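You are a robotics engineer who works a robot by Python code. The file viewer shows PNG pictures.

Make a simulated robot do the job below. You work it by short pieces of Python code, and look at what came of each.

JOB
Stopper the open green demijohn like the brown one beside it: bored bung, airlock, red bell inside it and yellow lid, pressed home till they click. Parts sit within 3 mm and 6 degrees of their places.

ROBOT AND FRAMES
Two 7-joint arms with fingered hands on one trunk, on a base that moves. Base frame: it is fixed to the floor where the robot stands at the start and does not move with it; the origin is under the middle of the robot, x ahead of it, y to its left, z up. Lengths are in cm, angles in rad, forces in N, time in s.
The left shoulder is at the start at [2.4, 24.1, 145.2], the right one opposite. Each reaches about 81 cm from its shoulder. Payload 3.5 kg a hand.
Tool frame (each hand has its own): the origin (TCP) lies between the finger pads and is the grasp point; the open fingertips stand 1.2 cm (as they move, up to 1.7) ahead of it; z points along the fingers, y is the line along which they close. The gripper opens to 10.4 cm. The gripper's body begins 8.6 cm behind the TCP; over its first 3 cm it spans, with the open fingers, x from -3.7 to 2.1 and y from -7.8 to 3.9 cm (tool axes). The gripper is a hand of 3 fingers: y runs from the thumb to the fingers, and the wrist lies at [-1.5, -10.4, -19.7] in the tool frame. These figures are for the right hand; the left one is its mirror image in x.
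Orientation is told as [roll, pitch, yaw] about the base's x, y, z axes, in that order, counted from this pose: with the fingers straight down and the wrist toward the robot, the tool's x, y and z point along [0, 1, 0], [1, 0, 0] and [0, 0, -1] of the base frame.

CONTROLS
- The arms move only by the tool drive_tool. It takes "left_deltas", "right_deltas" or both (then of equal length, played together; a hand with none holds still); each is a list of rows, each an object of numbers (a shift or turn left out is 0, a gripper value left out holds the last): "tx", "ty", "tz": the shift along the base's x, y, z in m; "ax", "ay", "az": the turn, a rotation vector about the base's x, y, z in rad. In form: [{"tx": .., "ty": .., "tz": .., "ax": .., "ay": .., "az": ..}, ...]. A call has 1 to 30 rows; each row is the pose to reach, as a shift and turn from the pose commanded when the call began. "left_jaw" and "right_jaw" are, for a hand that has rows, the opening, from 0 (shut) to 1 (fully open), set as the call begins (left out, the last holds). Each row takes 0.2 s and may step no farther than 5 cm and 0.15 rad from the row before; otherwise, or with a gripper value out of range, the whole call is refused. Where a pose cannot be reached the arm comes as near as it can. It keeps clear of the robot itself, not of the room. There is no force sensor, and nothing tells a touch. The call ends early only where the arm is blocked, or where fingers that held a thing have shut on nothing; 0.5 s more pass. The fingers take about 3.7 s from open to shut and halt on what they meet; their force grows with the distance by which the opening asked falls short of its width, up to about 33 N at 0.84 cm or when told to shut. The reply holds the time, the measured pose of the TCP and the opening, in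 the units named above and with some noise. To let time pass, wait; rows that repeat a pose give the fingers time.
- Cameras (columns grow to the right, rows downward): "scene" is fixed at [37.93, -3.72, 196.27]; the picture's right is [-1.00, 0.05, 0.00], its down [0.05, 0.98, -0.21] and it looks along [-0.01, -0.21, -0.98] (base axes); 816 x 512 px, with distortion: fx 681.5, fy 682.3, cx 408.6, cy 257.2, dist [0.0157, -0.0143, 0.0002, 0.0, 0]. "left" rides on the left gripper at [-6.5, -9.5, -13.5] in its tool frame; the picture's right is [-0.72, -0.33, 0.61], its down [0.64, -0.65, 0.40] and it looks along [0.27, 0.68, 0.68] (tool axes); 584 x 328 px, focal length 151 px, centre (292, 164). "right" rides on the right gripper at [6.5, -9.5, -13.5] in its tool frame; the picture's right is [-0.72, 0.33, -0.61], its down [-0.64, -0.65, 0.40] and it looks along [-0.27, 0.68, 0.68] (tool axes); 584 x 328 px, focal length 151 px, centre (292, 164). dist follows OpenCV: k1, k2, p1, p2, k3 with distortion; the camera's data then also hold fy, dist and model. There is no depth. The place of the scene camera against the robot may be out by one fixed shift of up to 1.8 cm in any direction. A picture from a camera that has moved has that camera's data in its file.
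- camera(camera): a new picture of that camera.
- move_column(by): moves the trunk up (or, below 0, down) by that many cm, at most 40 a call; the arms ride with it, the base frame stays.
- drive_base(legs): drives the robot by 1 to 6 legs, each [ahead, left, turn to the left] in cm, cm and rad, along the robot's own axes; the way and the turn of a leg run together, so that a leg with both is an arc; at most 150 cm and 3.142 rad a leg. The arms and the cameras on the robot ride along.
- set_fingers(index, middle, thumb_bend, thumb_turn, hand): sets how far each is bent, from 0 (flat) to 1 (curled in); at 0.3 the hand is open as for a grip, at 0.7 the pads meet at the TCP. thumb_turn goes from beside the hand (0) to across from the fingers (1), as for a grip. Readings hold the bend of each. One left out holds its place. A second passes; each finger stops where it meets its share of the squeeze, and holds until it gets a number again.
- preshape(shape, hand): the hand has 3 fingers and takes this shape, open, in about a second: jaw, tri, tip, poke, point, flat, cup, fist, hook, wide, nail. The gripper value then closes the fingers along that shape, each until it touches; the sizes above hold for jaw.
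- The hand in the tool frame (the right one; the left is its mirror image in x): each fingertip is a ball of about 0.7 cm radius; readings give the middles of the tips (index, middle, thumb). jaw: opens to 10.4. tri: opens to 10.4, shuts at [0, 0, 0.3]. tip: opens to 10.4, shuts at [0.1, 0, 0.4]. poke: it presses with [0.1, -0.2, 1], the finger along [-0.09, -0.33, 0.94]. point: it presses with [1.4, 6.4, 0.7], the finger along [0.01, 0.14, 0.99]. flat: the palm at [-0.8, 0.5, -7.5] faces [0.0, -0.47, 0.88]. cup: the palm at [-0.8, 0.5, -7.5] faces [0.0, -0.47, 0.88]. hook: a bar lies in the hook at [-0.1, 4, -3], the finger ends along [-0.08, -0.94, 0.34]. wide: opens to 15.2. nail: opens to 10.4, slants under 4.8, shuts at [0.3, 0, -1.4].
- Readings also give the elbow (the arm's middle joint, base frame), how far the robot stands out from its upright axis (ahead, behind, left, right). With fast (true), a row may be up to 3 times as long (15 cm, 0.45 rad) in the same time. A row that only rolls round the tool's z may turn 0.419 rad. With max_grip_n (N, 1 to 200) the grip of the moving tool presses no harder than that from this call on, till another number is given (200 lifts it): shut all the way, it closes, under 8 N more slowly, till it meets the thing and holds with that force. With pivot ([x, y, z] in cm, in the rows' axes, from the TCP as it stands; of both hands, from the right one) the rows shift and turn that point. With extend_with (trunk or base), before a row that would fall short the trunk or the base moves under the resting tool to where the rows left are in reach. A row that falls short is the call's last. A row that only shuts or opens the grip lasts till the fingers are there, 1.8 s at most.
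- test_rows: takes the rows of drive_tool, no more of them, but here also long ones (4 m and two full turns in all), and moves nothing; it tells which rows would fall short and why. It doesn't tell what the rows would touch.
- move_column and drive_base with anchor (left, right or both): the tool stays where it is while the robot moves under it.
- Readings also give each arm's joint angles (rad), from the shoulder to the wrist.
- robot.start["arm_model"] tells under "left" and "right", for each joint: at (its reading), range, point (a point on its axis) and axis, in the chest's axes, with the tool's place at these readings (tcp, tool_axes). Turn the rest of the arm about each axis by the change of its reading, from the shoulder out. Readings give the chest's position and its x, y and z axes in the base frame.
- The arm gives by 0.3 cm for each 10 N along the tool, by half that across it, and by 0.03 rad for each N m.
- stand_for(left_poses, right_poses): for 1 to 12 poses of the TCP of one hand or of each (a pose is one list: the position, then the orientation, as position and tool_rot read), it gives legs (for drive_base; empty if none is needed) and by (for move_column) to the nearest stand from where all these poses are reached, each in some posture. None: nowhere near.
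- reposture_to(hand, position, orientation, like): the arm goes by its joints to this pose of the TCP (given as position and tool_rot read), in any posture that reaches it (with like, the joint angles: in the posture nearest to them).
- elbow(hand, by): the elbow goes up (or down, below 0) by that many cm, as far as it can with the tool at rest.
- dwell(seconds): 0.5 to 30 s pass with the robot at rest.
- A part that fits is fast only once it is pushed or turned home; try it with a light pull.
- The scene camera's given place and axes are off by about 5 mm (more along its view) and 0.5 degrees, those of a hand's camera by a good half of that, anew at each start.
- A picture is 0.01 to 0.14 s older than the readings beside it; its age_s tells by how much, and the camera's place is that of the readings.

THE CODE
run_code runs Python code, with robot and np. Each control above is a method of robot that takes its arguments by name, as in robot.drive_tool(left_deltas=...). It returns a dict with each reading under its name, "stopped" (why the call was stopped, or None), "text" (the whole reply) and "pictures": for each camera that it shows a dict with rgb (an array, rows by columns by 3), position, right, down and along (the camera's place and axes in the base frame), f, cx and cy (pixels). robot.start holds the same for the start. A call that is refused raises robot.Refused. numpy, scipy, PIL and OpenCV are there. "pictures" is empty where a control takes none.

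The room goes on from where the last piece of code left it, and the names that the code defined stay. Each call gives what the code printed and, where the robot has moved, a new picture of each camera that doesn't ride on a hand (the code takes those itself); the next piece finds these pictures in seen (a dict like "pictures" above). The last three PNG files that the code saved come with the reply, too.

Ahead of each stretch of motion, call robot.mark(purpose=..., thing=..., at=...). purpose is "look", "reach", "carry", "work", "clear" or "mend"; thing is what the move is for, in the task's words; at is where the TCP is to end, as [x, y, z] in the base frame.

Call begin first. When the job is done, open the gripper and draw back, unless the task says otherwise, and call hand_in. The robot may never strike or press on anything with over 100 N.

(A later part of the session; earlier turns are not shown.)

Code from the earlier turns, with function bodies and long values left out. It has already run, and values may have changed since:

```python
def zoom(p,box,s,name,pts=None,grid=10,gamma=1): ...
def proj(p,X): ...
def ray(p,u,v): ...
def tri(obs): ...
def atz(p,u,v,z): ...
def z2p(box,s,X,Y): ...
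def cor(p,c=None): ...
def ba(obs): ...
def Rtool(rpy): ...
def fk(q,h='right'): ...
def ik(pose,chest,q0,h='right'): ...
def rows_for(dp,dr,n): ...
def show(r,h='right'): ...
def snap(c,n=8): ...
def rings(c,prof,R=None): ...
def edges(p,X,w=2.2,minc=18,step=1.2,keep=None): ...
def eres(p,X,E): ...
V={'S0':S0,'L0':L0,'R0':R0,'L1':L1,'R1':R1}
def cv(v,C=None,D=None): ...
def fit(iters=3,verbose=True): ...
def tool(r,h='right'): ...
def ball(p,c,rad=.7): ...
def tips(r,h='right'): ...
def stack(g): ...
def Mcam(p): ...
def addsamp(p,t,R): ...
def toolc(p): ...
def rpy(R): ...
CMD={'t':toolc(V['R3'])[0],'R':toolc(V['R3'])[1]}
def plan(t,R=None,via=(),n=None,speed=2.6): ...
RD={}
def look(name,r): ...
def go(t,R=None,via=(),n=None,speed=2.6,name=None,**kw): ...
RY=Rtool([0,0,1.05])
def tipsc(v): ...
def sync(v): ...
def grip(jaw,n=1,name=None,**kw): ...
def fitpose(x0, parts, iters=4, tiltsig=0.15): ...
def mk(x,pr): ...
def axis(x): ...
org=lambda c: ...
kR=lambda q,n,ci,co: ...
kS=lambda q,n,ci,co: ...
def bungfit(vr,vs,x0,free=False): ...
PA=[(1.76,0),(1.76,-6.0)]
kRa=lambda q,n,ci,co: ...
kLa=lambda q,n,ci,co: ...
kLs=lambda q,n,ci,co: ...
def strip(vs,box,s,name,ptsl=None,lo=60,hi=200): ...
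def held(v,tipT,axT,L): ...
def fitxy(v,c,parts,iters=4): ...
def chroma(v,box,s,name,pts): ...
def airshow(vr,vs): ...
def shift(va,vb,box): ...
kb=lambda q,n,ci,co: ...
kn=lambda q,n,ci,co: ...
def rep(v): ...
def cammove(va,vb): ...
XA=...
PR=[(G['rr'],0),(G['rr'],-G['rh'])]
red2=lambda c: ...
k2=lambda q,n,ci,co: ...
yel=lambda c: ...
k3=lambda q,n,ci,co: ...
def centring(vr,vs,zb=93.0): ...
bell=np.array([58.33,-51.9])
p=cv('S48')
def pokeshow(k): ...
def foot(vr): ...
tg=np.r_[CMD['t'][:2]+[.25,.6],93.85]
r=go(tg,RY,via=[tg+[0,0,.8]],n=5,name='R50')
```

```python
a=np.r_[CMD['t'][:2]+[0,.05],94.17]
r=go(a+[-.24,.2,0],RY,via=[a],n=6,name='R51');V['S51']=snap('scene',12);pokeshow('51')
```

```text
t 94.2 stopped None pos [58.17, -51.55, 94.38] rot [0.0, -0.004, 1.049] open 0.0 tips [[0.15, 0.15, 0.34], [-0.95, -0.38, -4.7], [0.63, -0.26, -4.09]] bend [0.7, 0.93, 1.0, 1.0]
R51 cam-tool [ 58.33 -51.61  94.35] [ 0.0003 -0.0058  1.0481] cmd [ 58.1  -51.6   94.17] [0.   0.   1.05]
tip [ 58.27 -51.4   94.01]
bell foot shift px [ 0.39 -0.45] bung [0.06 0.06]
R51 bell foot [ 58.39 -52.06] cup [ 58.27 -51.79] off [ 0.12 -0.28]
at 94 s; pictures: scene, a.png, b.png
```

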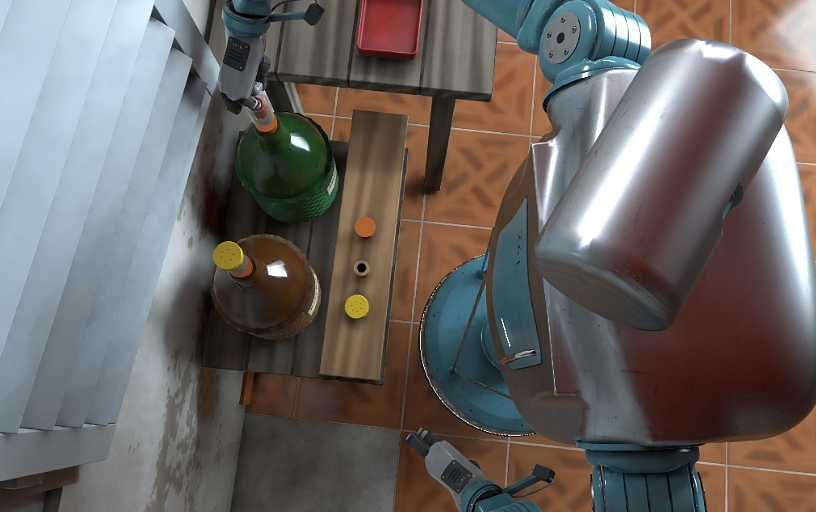

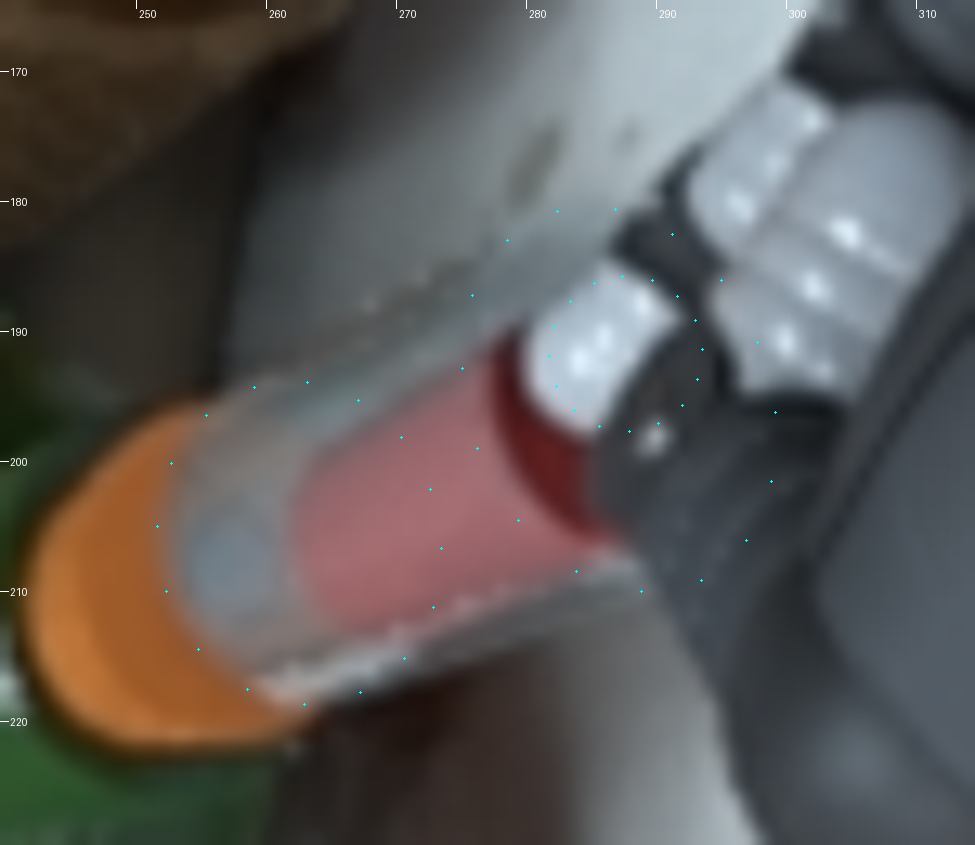

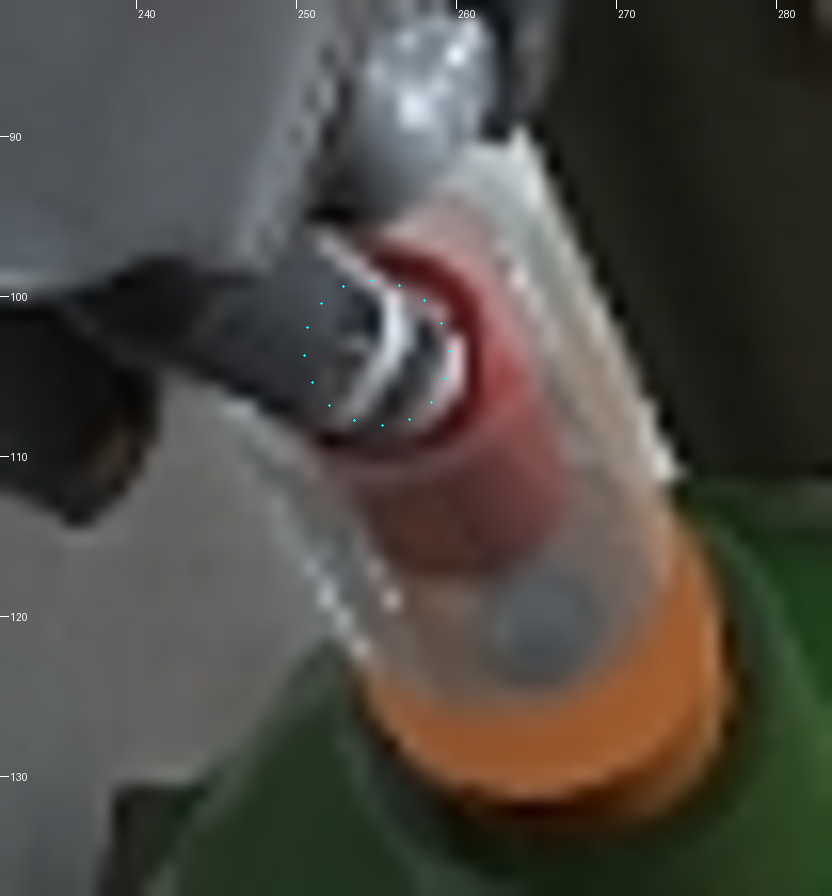

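```python
robot.mark(purpose='mend',thing='red bell',at=[55.0,-60.5,93.0])
r=go(CMD['t']+[0,-.1,2.0],RY,n=3,name='R52');V['S52']=snap('scene',12);foot('R52');centring('R52','S52');print('bell foot shift px',shift('S47','S52',(255,112,269,121)))
pokeshow('52')
```

```text
t 95.4 stopped None pos [58.17, -51.61, 96.26] rot [0.002, -0.002, 1.049] open 0.0 tips [[0.23, 0.14, 0.27], [-0.95, -0.38, -4.7], [0.63, -0.26, -4.09]] bend [0.71, 0.93, 1.0, 1.0]
R52 cam-tool [ 58.07 -51.81  96.19] [ 0.0019 -0.0031  1.0479] cmd [ 58.1  -51.7   96.17] [0.   0.   1.05]
R52 bell foot [ 58.21 -52.03] cup [ 58.1  -51.87] off [ 0.11 -0.16]
R52 bell top [ 58.14 -51.99] whole [ 58.19 -52.03] cup base [ 58.1  -51.87] cup [ 58.06 -51.83]
S52 bell top [ 58.74 -52.71] whole [ 58.44 -51.87] cup base [ 58.21 -51.96] cup [ 58.23 -51.92]
bell foot shift px [0.16 0.25]
tip [ 57.94 -51.57  95.92]
bell foot shift px [0.16 0.25] bung [-0.22 -0.02]
R52 bell foot [ 58.21 -52.03] cup [ 58.1  -51.87] off [ 0.11 -0.16]
at 95 s; pictures: scene, a.png, b.png
```

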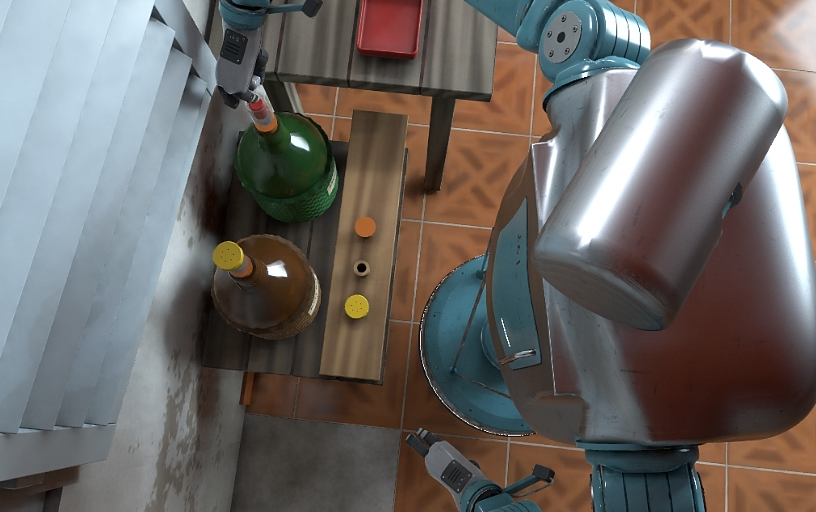

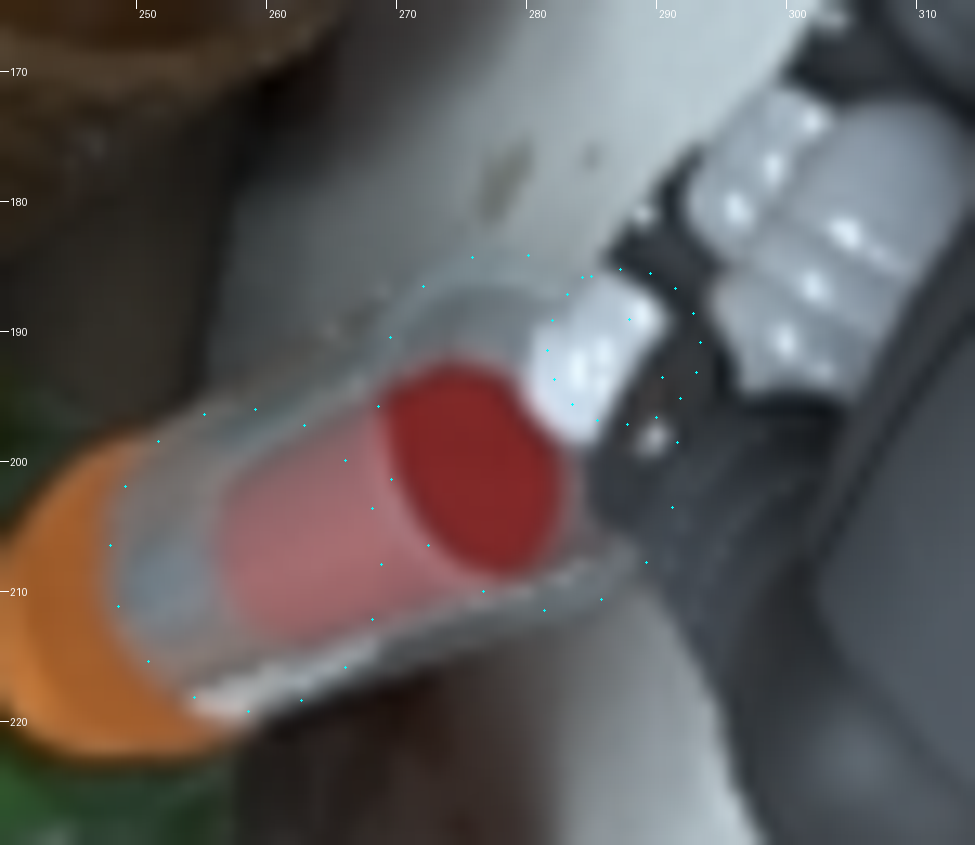

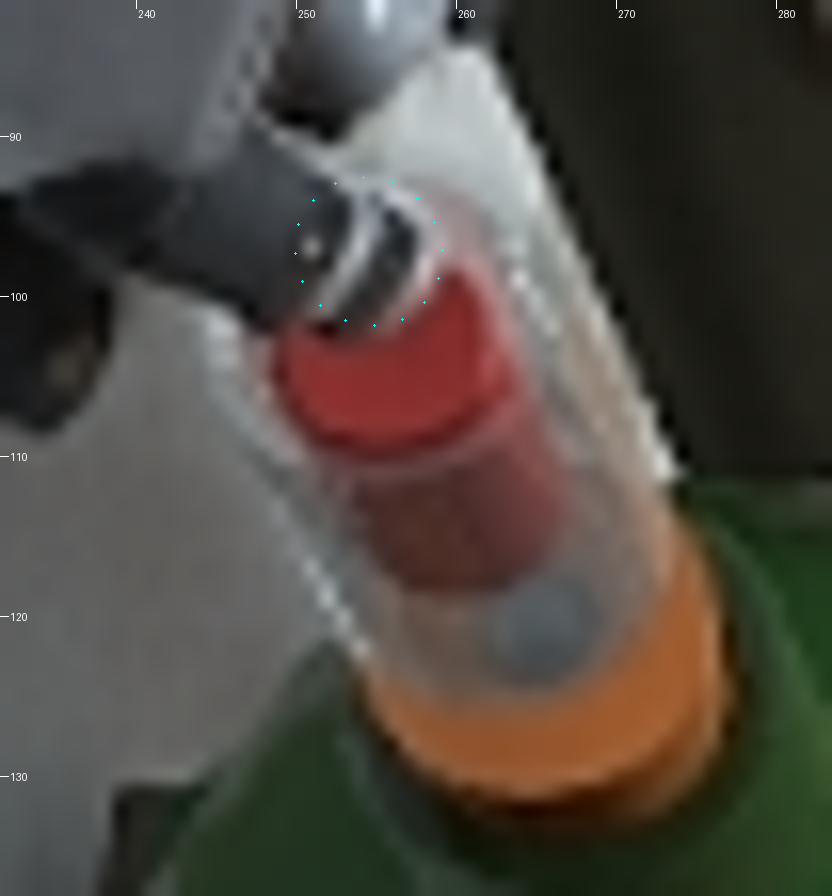

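```python
r=robot.set_fingers(index=0.1,hand='right');show(r);look('R53',r);V['S53']=snap('scene',12)
print(tipsc('R53').round(2))
p=cv('R53');zoom(p,(255,110,365,220),9,'a.png',pts=np.vstack([proj(p,ball(p,c)) for c in tipsc('R53')]))
p=cv('S53');zoom(p,(190,60,290,170),9,'b.png',pts=np.vstack([proj(p,ball(p,c)) for c in tipsc('R53')]),gamma=.7)
```

```text
t 96.5 stopped None pos [58.17, -51.61, 96.25] rot [0.002, -0.002, 1.049] open 3.33 tips [[0.27, 0.95, 0.61], [-0.95, -0.38, -4.7], [0.63, -0.26, -4.09]] bend [0.64, 0.93, 1.0, 1.0]
R53 cam-tool [ 58.08 -51.8   96.18] [ 0.0018 -0.0028  1.0481] cmd [ 58.1  -51.7   96.17] [0.   0.   1.05]
[[ 58.32 -50.84  95.58]
 [ 58.72 -52.62 100.88]
 [ 57.41 -51.73 100.27]]
at 97 s; pictures: scene, a.png, b.png
```

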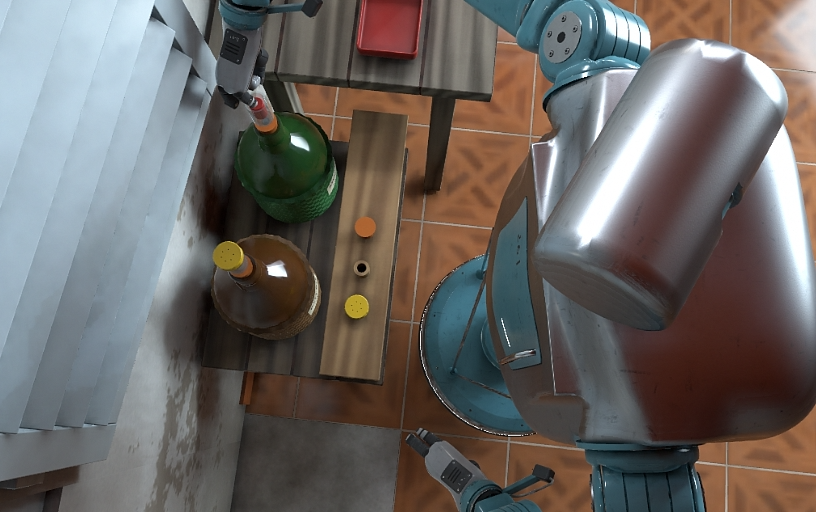

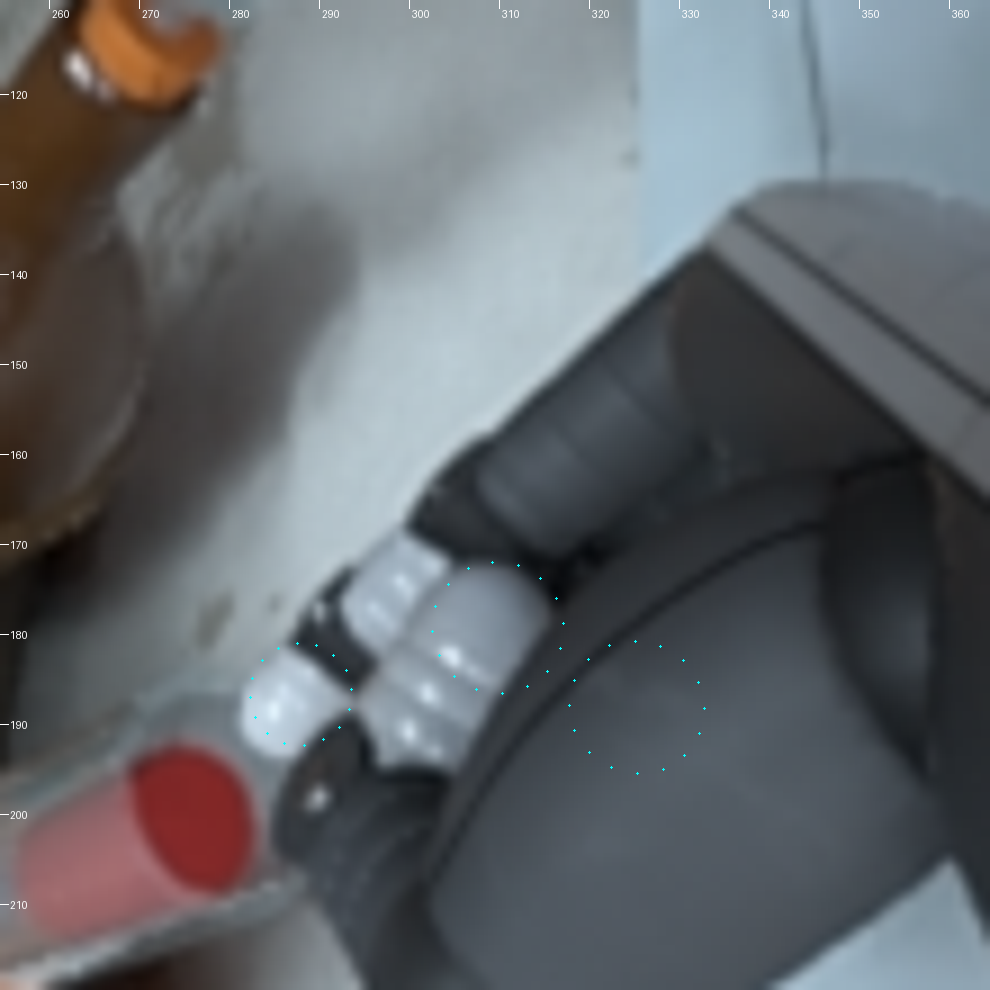

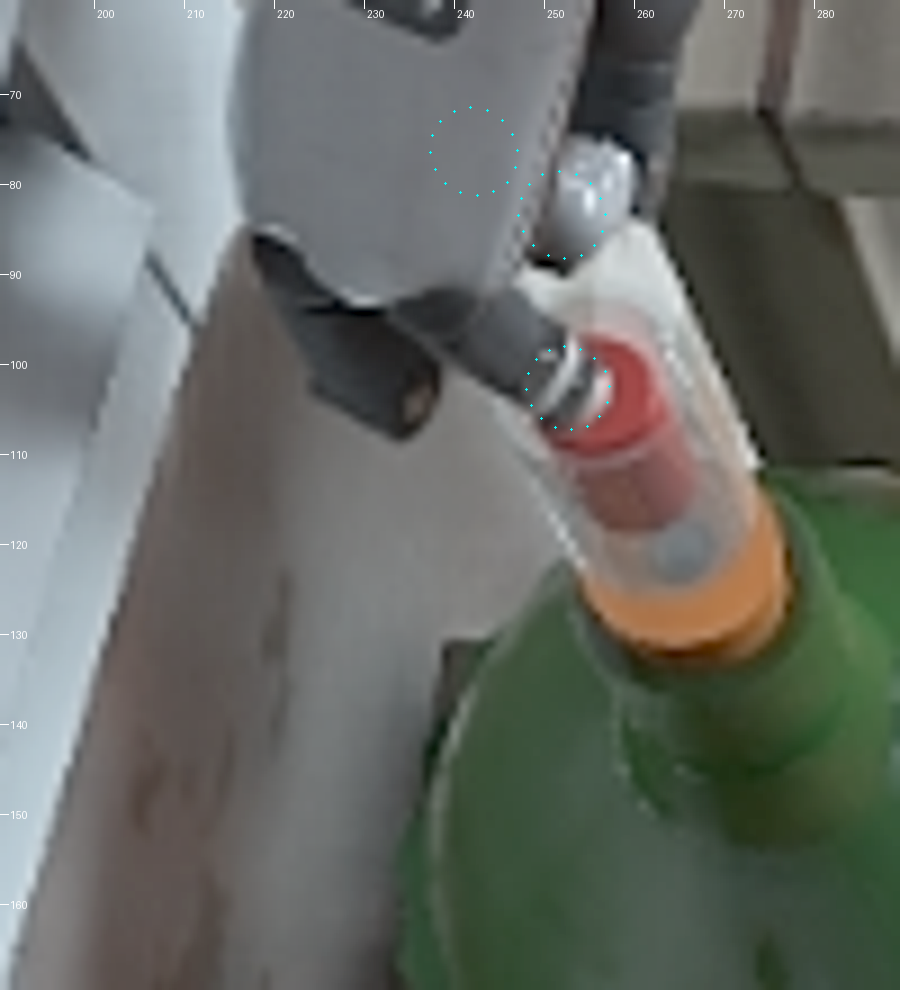

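```python
tg=np.r_[58.25,-51.8,96.3]-RY@[1.3,9.0,0]
r=go(tg,RY,via=[CMD['t']+[-.3,-.8,1.3]],n=12,name='R54',max_grip_n=20);V['S54']=snap('scene',12)
print(tipsc('R54').round(2))
p=cv('R54');zoom(p,(255,110,365,220),9,'a.png',pts=np.vstack([proj(p,ball(p,c)) for c in tipsc('R54')]))
p=cv('S54');zoom(p,(220,40,320,150),9,'b.png',pts=np.vstack([proj(p,ball(p,c)) for c in tipsc('R54')]),gamma=.7)
```

```text
t 99.4 stopped None pos [55.02, -60.4, 96.31] rot [0.002, -0.002, 1.049] open 4.39 tips [[0.65, 2.92, 0.78], [-0.95, -0.38, -4.7], [0.63, -0.26, -4.09]] bend [0.48, 0.93, 1.0, 1.0]
R54 cam-tool [ 54.85 -60.36  96.32] [ 0.0013 -0.0031  1.0499] cmd [ 54.9  -60.25  96.3 ] [0.   0.   1.05]
[[ 55.74 -57.5   95.55]
 [ 55.49 -61.17 101.02]
 [ 54.18 -60.28 100.41]]
at 99 s; pictures: scene, a.png, b.png
```

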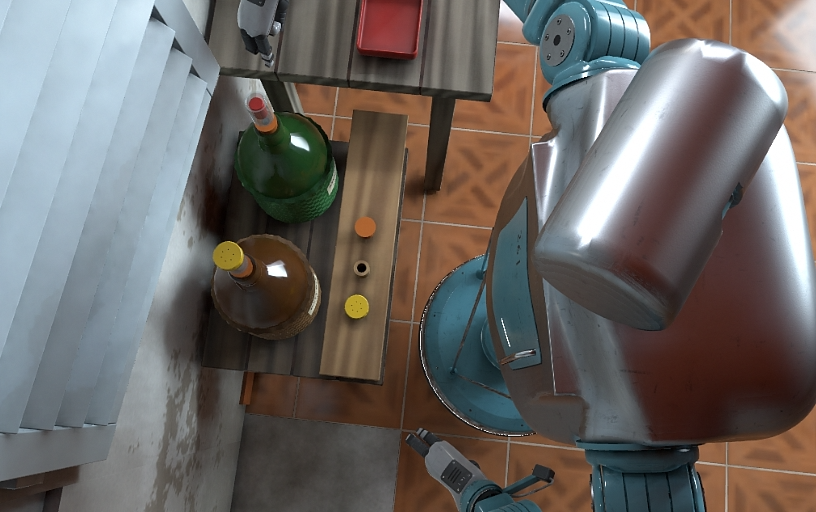

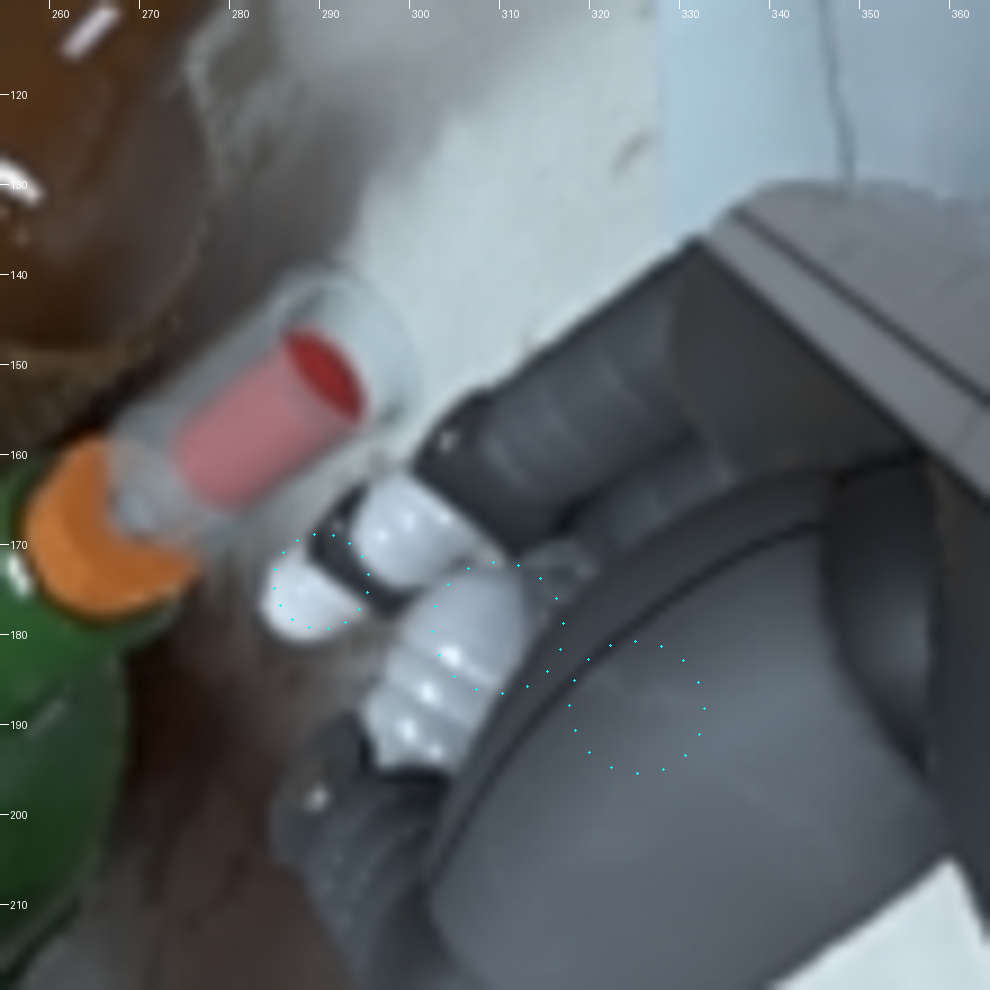

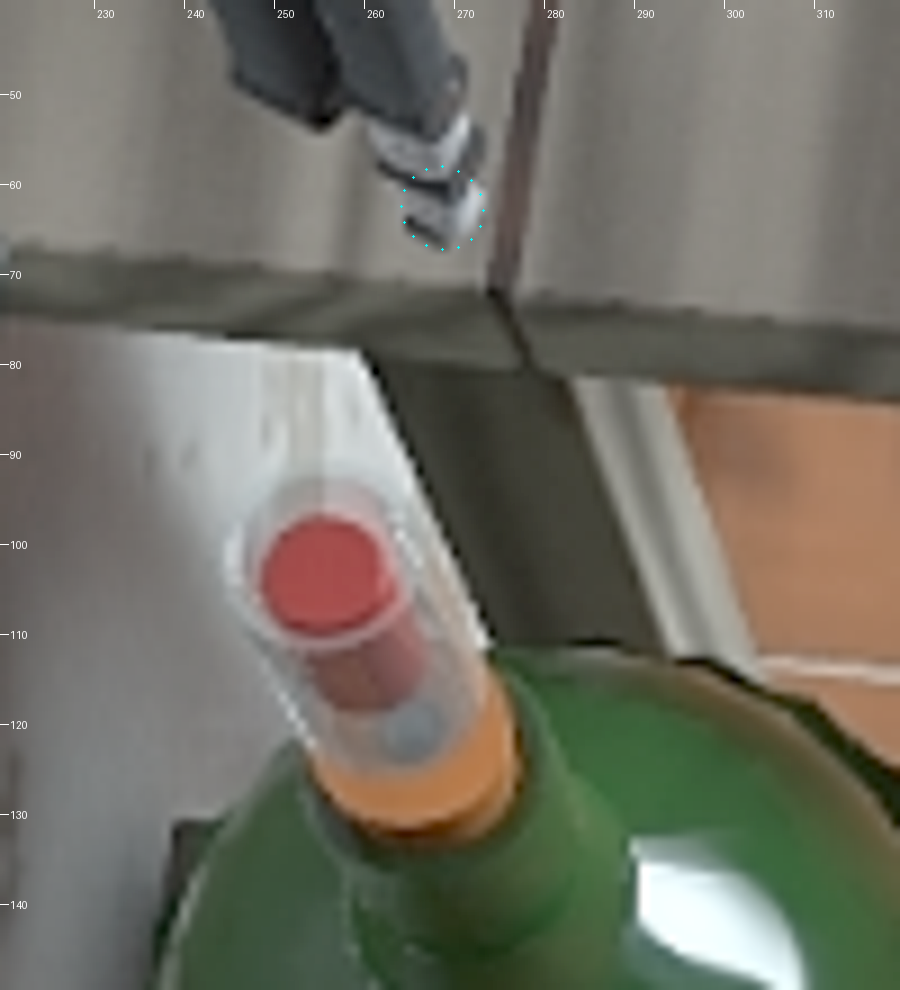

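```python
r=robot.set_fingers(index=0.1,hand='right');show(r)
look('R55',r);V['S55']=snap('scene',12);print(tipsc('R55').round(2))
```

```text
t 100.7 stopped None pos [55.03, -60.37, 96.3] rot [0.002, -0.002, 1.049] open 5.94 tips [[0.7, 5.59, 0.39], [-0.95, -0.38, -4.7], [0.63, -0.26, -4.09]] bend [0.32, 0.93, 1.0, 1.0]
R55 cam-tool [ 54.86 -60.34  96.31] [ 0.0014 -0.0028  1.0497] cmd [ 54.9  -60.25  96.3 ] [0.   0.   1.05]
[[ 57.04 -55.14  95.93]
 [ 55.5  -61.16 101.  ]
 [ 54.19 -60.26 100.4 ]]
at 101 s; pictures: scene
```

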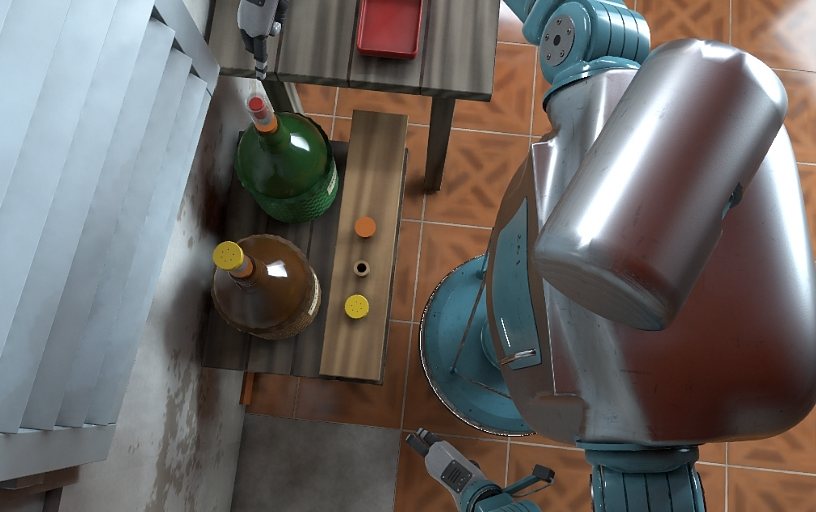

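```python
r=robot.dwell(seconds=1.8);show(r)
look('R55',r);V['S55']=snap('scene',12);print(tipsc('R55').round(2))
p=cv('R55');zoom(p,(265,100,355,190),11,'a.png',pts=np.vstack([proj(p,ball(p,c)) for c in tipsc('R55')]))
p=cv('S55');zoom(p,(220,30,300,130),10,'b.png',pts=np.vstack([proj(p,ball(p,c)) for c in tipsc('R55')]),gamma=.7)
```

```text
t 102.5 stopped None pos [55.03, -60.38, 96.3] rot [0.002, -0.002, 1.049] open 7.32 tips [[0.9, 7.82, -0.65], [-0.95, -0.38, -4.7], [0.63, -0.26, -4.09]] bend [0.15, 0.93, 1.0, 1.0]
R55 cam-tool [ 54.87 -60.34  96.32] [ 0.0013 -0.0027  1.0497] cmd [ 54.9  -60.25  96.3 ] [0.   0.   1.05]
[[ 57.98 -53.12  96.99]
 [ 55.5  -61.16 101.01]
 [ 54.19 -60.27 100.41]]
at 102 s; pictures: scene, a.png, b.png
```

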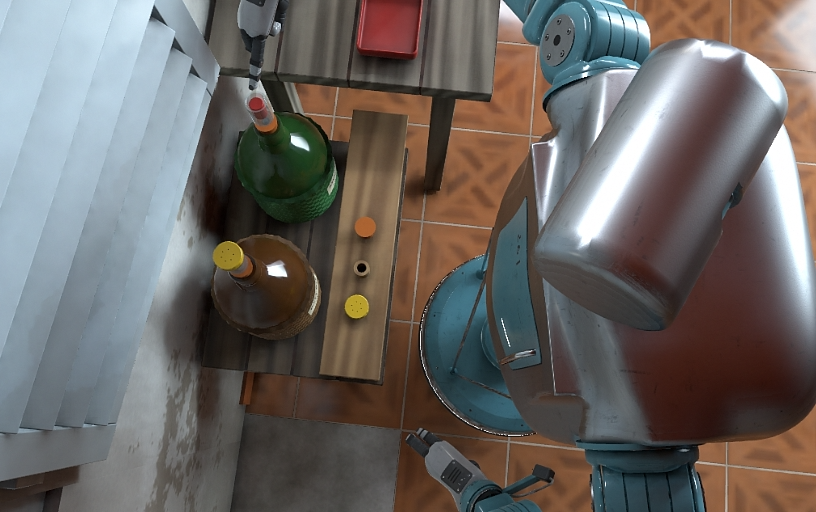

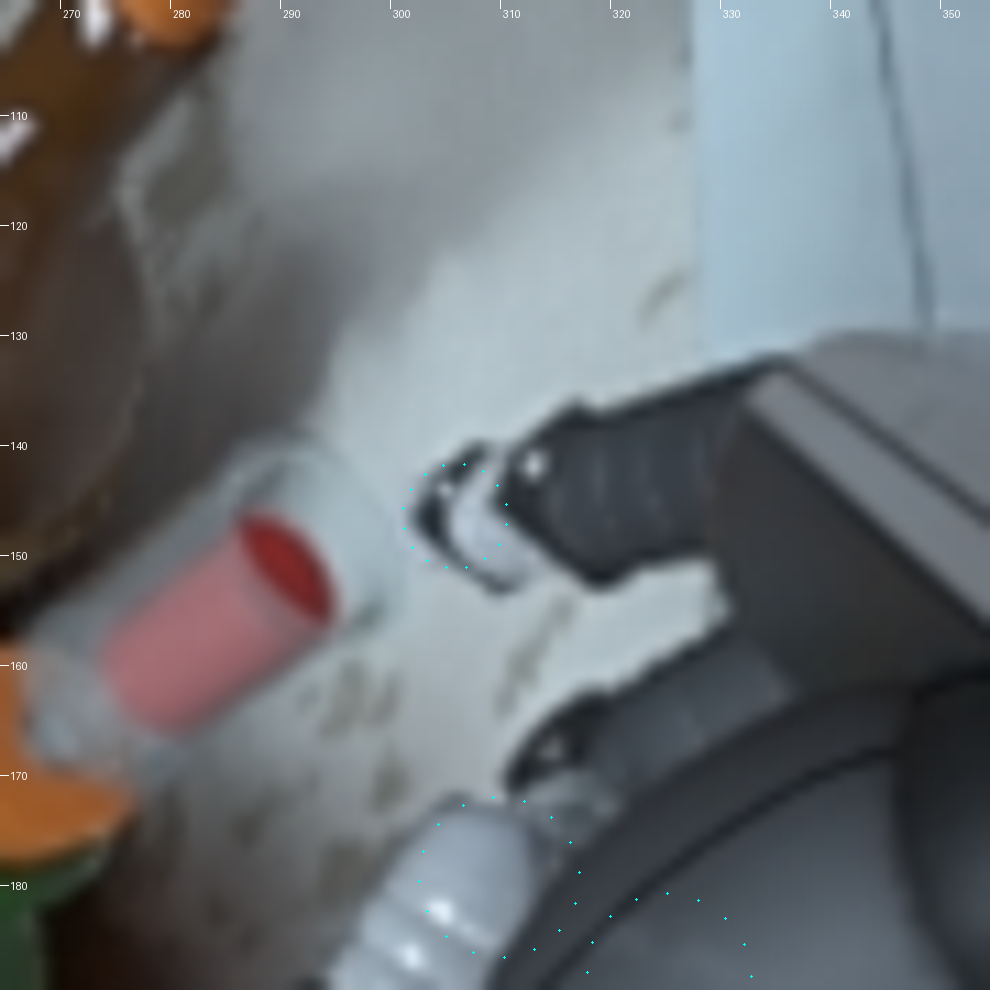

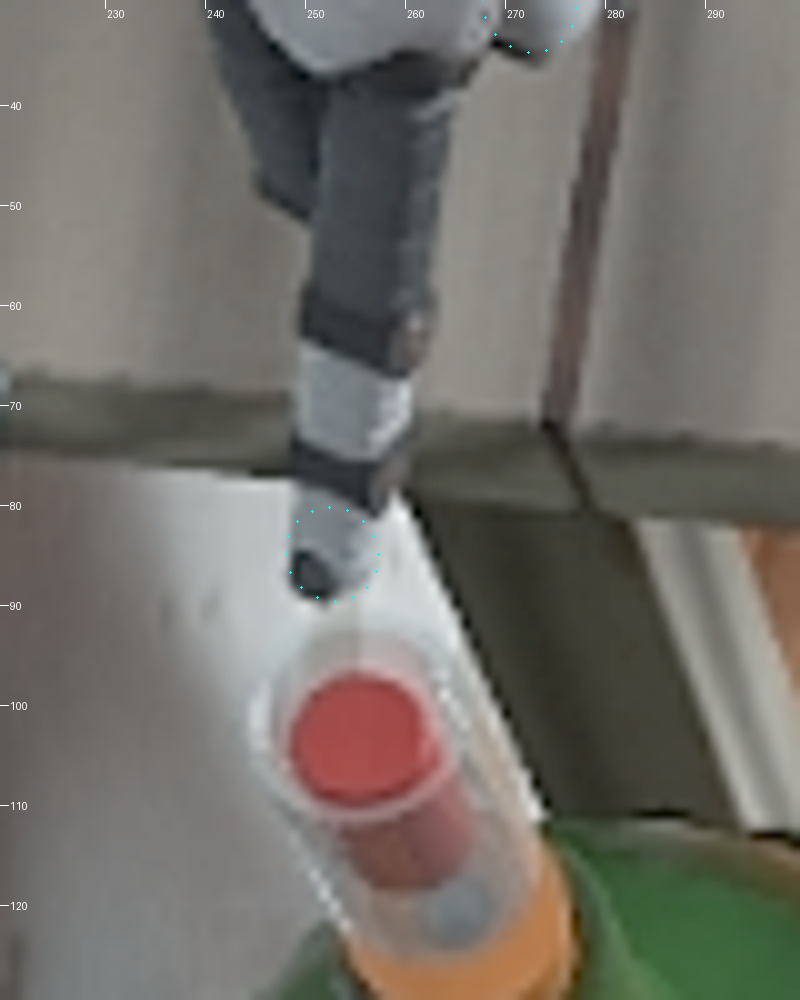

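```python
tg=np.r_[58.3,-51.8,94.7]-RY@[.95,8.7,0]+[-.05,.11,0]
r=go(tg,RY,n=5,name='R56');V['S56']=snap('scene',12)
def padshow(k):
    vr,vs='R'+k,'S'+k;print('tip',tipsc(vr)[0].round(2),tips(RD[vr])[0].round(2))
    p=cv(vr);zoom(p,(262,115,337,180),13,'a.png',pts=np.vstack([proj(p,ball(p,tipsc(vr)[0])),proj(p,mk(XA,PA))[::6]]))
    p=cv(vs);zoom(p,(232,76,284,138),16,'b.png',pts=proj(p,ball(p,tipsc(vr)[0])))
    print('bell foot shift px',shift('S47',vs,(255,112,269,121)),'vs S55',shift('S55',vs,(252,112,269,121)),'bung',shift('S13',vs,(260,127,270,132)))
padshow('56')
```

```text
t 103.9 stopped None pos [54.89, -59.74, 94.69] rot [0.002, -0.002, 1.049] open 7.71 tips [[1.03, 8.56, -1.23], [-0.95, -0.38, -4.7], [0.63, -0.26, -4.09]] bend [0.11, 0.93, 1.0, 1.0]
R56 cam-tool [ 54.98 -59.75  94.78] [ 0.0026 -0.0043  1.0481] cmd [ 54.75 -59.71  94.7 ] [0.   0.   1.05]
tip [ 58.36 -51.83  96.05] [ 58.26 -51.81  95.94]
bell foot shift px [0.16 0.25] vs S55 [-0.01  0.  ] bung [-0.22 -0.02]
at 104 s; pictures: scene, a.png, b.png
```

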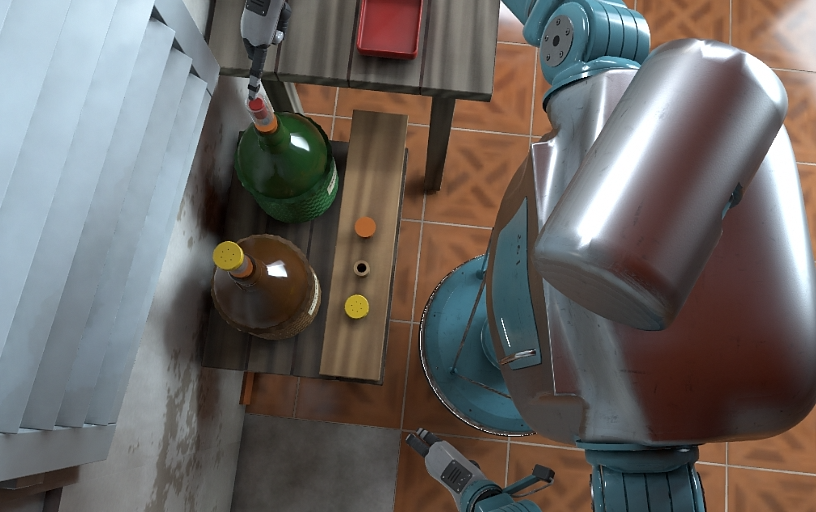

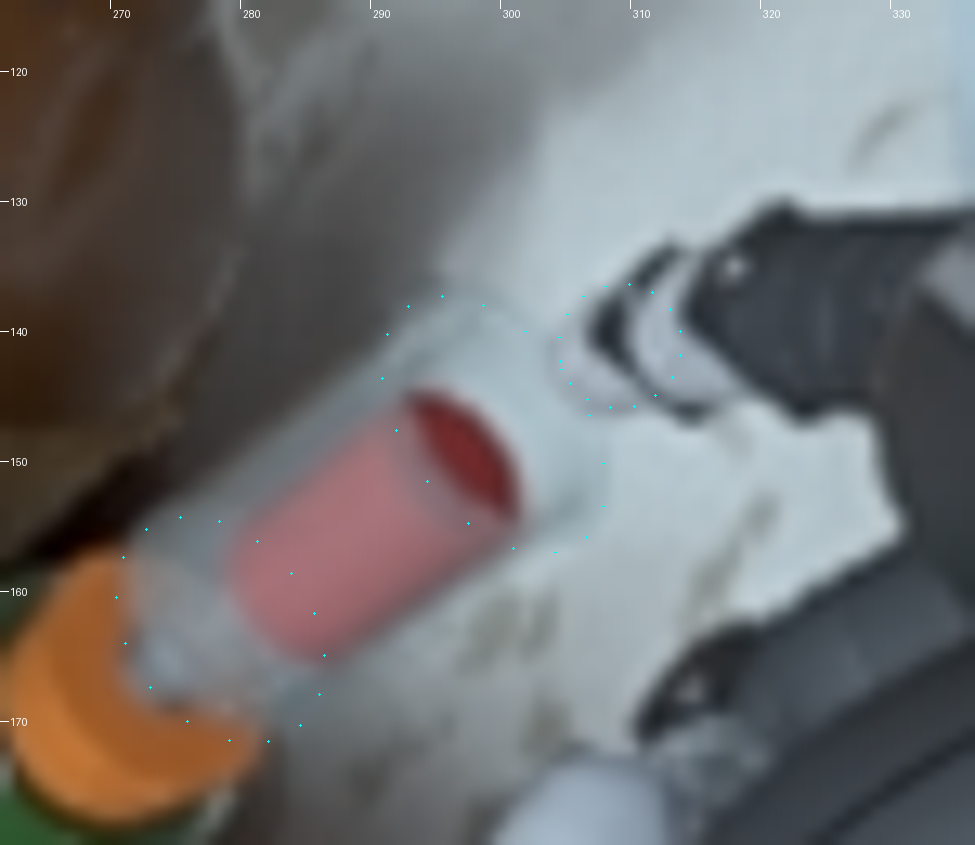

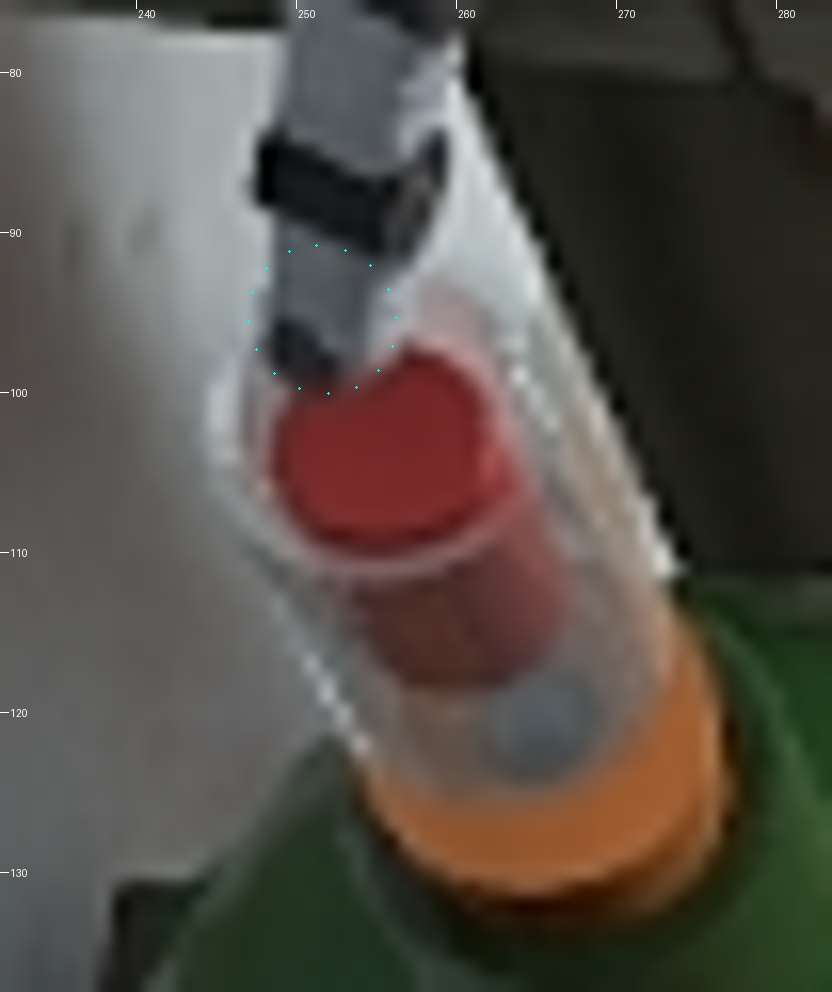

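```python
robot.mark(purpose='work',thing='red bell',at=[54.7,-59.7,92.5])
r=go(CMD['t']+[0,-.02,-2.25],RY,n=5,name='R57');V['S57']=snap('scene',12);padshow('57')
```

```text
t 105.4 stopped None pos [54.93, -59.71, 92.43] rot [0.002, -0.004, 1.049] open 7.88 tips [[0.99, 8.7, -1.41], [-0.95, -0.38, -4.7], [0.63, -0.26, -4.09]] bend [0.09, 0.93, 1.0, 1.0]
R57 cam-tool [ 54.82 -59.68  92.43] [ 0.0013 -0.0044  1.0486] cmd [ 54.75 -59.73  92.45] [0.   0.   1.05]
tip [ 58.3  -51.65  93.88] [ 58.41 -51.68  93.88]
bell foot shift px [0.25 0.2 ] vs S55 [ 0.02 -0.03] bung [-0.22 -0.03]
at 105 s; pictures: scene, a.png, b.png
```

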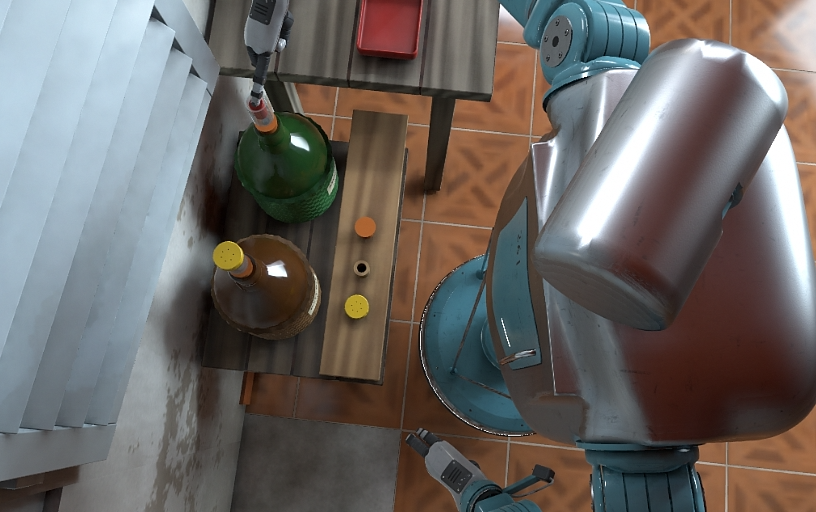

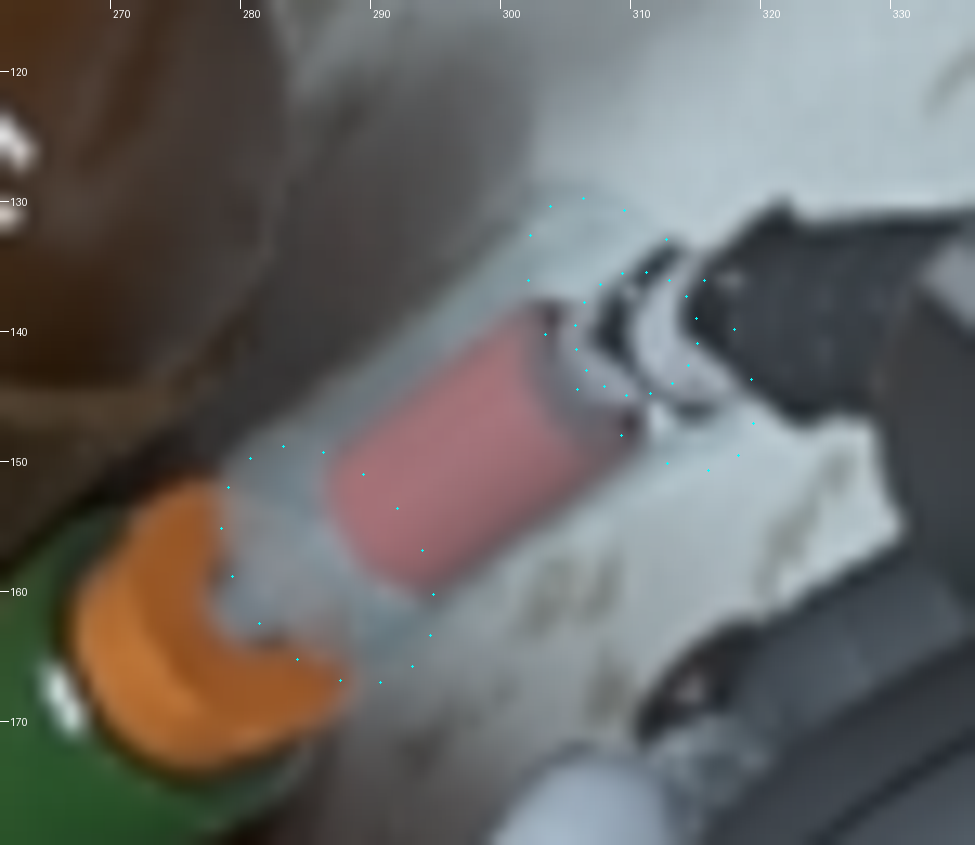

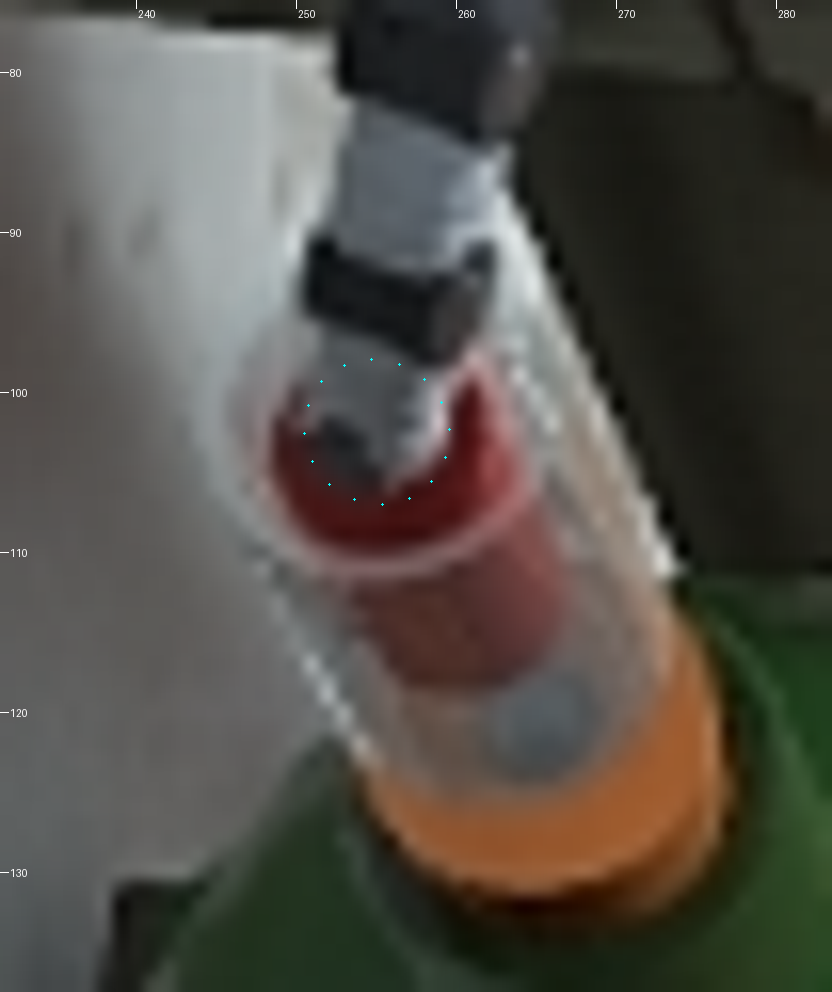

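```python
a=CMD['t']+[-.02,-.04,-.15]
r=go(a+[-.24,.05,0],RY,via=[a],n=5,name='R58');V['S58']=snap('scene',12);padshow('58')
```

```text
t 106.9 stopped None pos [54.75, -59.78, 92.49] rot [0.0, -0.011, 1.045] open 7.78 tips [[1.13, 8.49, -1.26], [-0.95, -0.38, -4.7], [0.63, -0.26, -4.09]] bend [0.09, 0.93, 1.0, 1.0]
R58 cam-tool [ 54.74 -59.87  92.56] [ 0.001  -0.0127  1.0447] cmd [ 54.49 -59.72  92.3 ] [0.   0.   1.05]
tip [ 58.02 -51.97  93.93] [ 58.03 -51.88  93.84]
bell foot shift px [ 1.12 -0.16] vs S55 [ 0.52 -0.28] bung [-0.27  0.01]
at 107 s; pictures: scene, a.png, b.png
```

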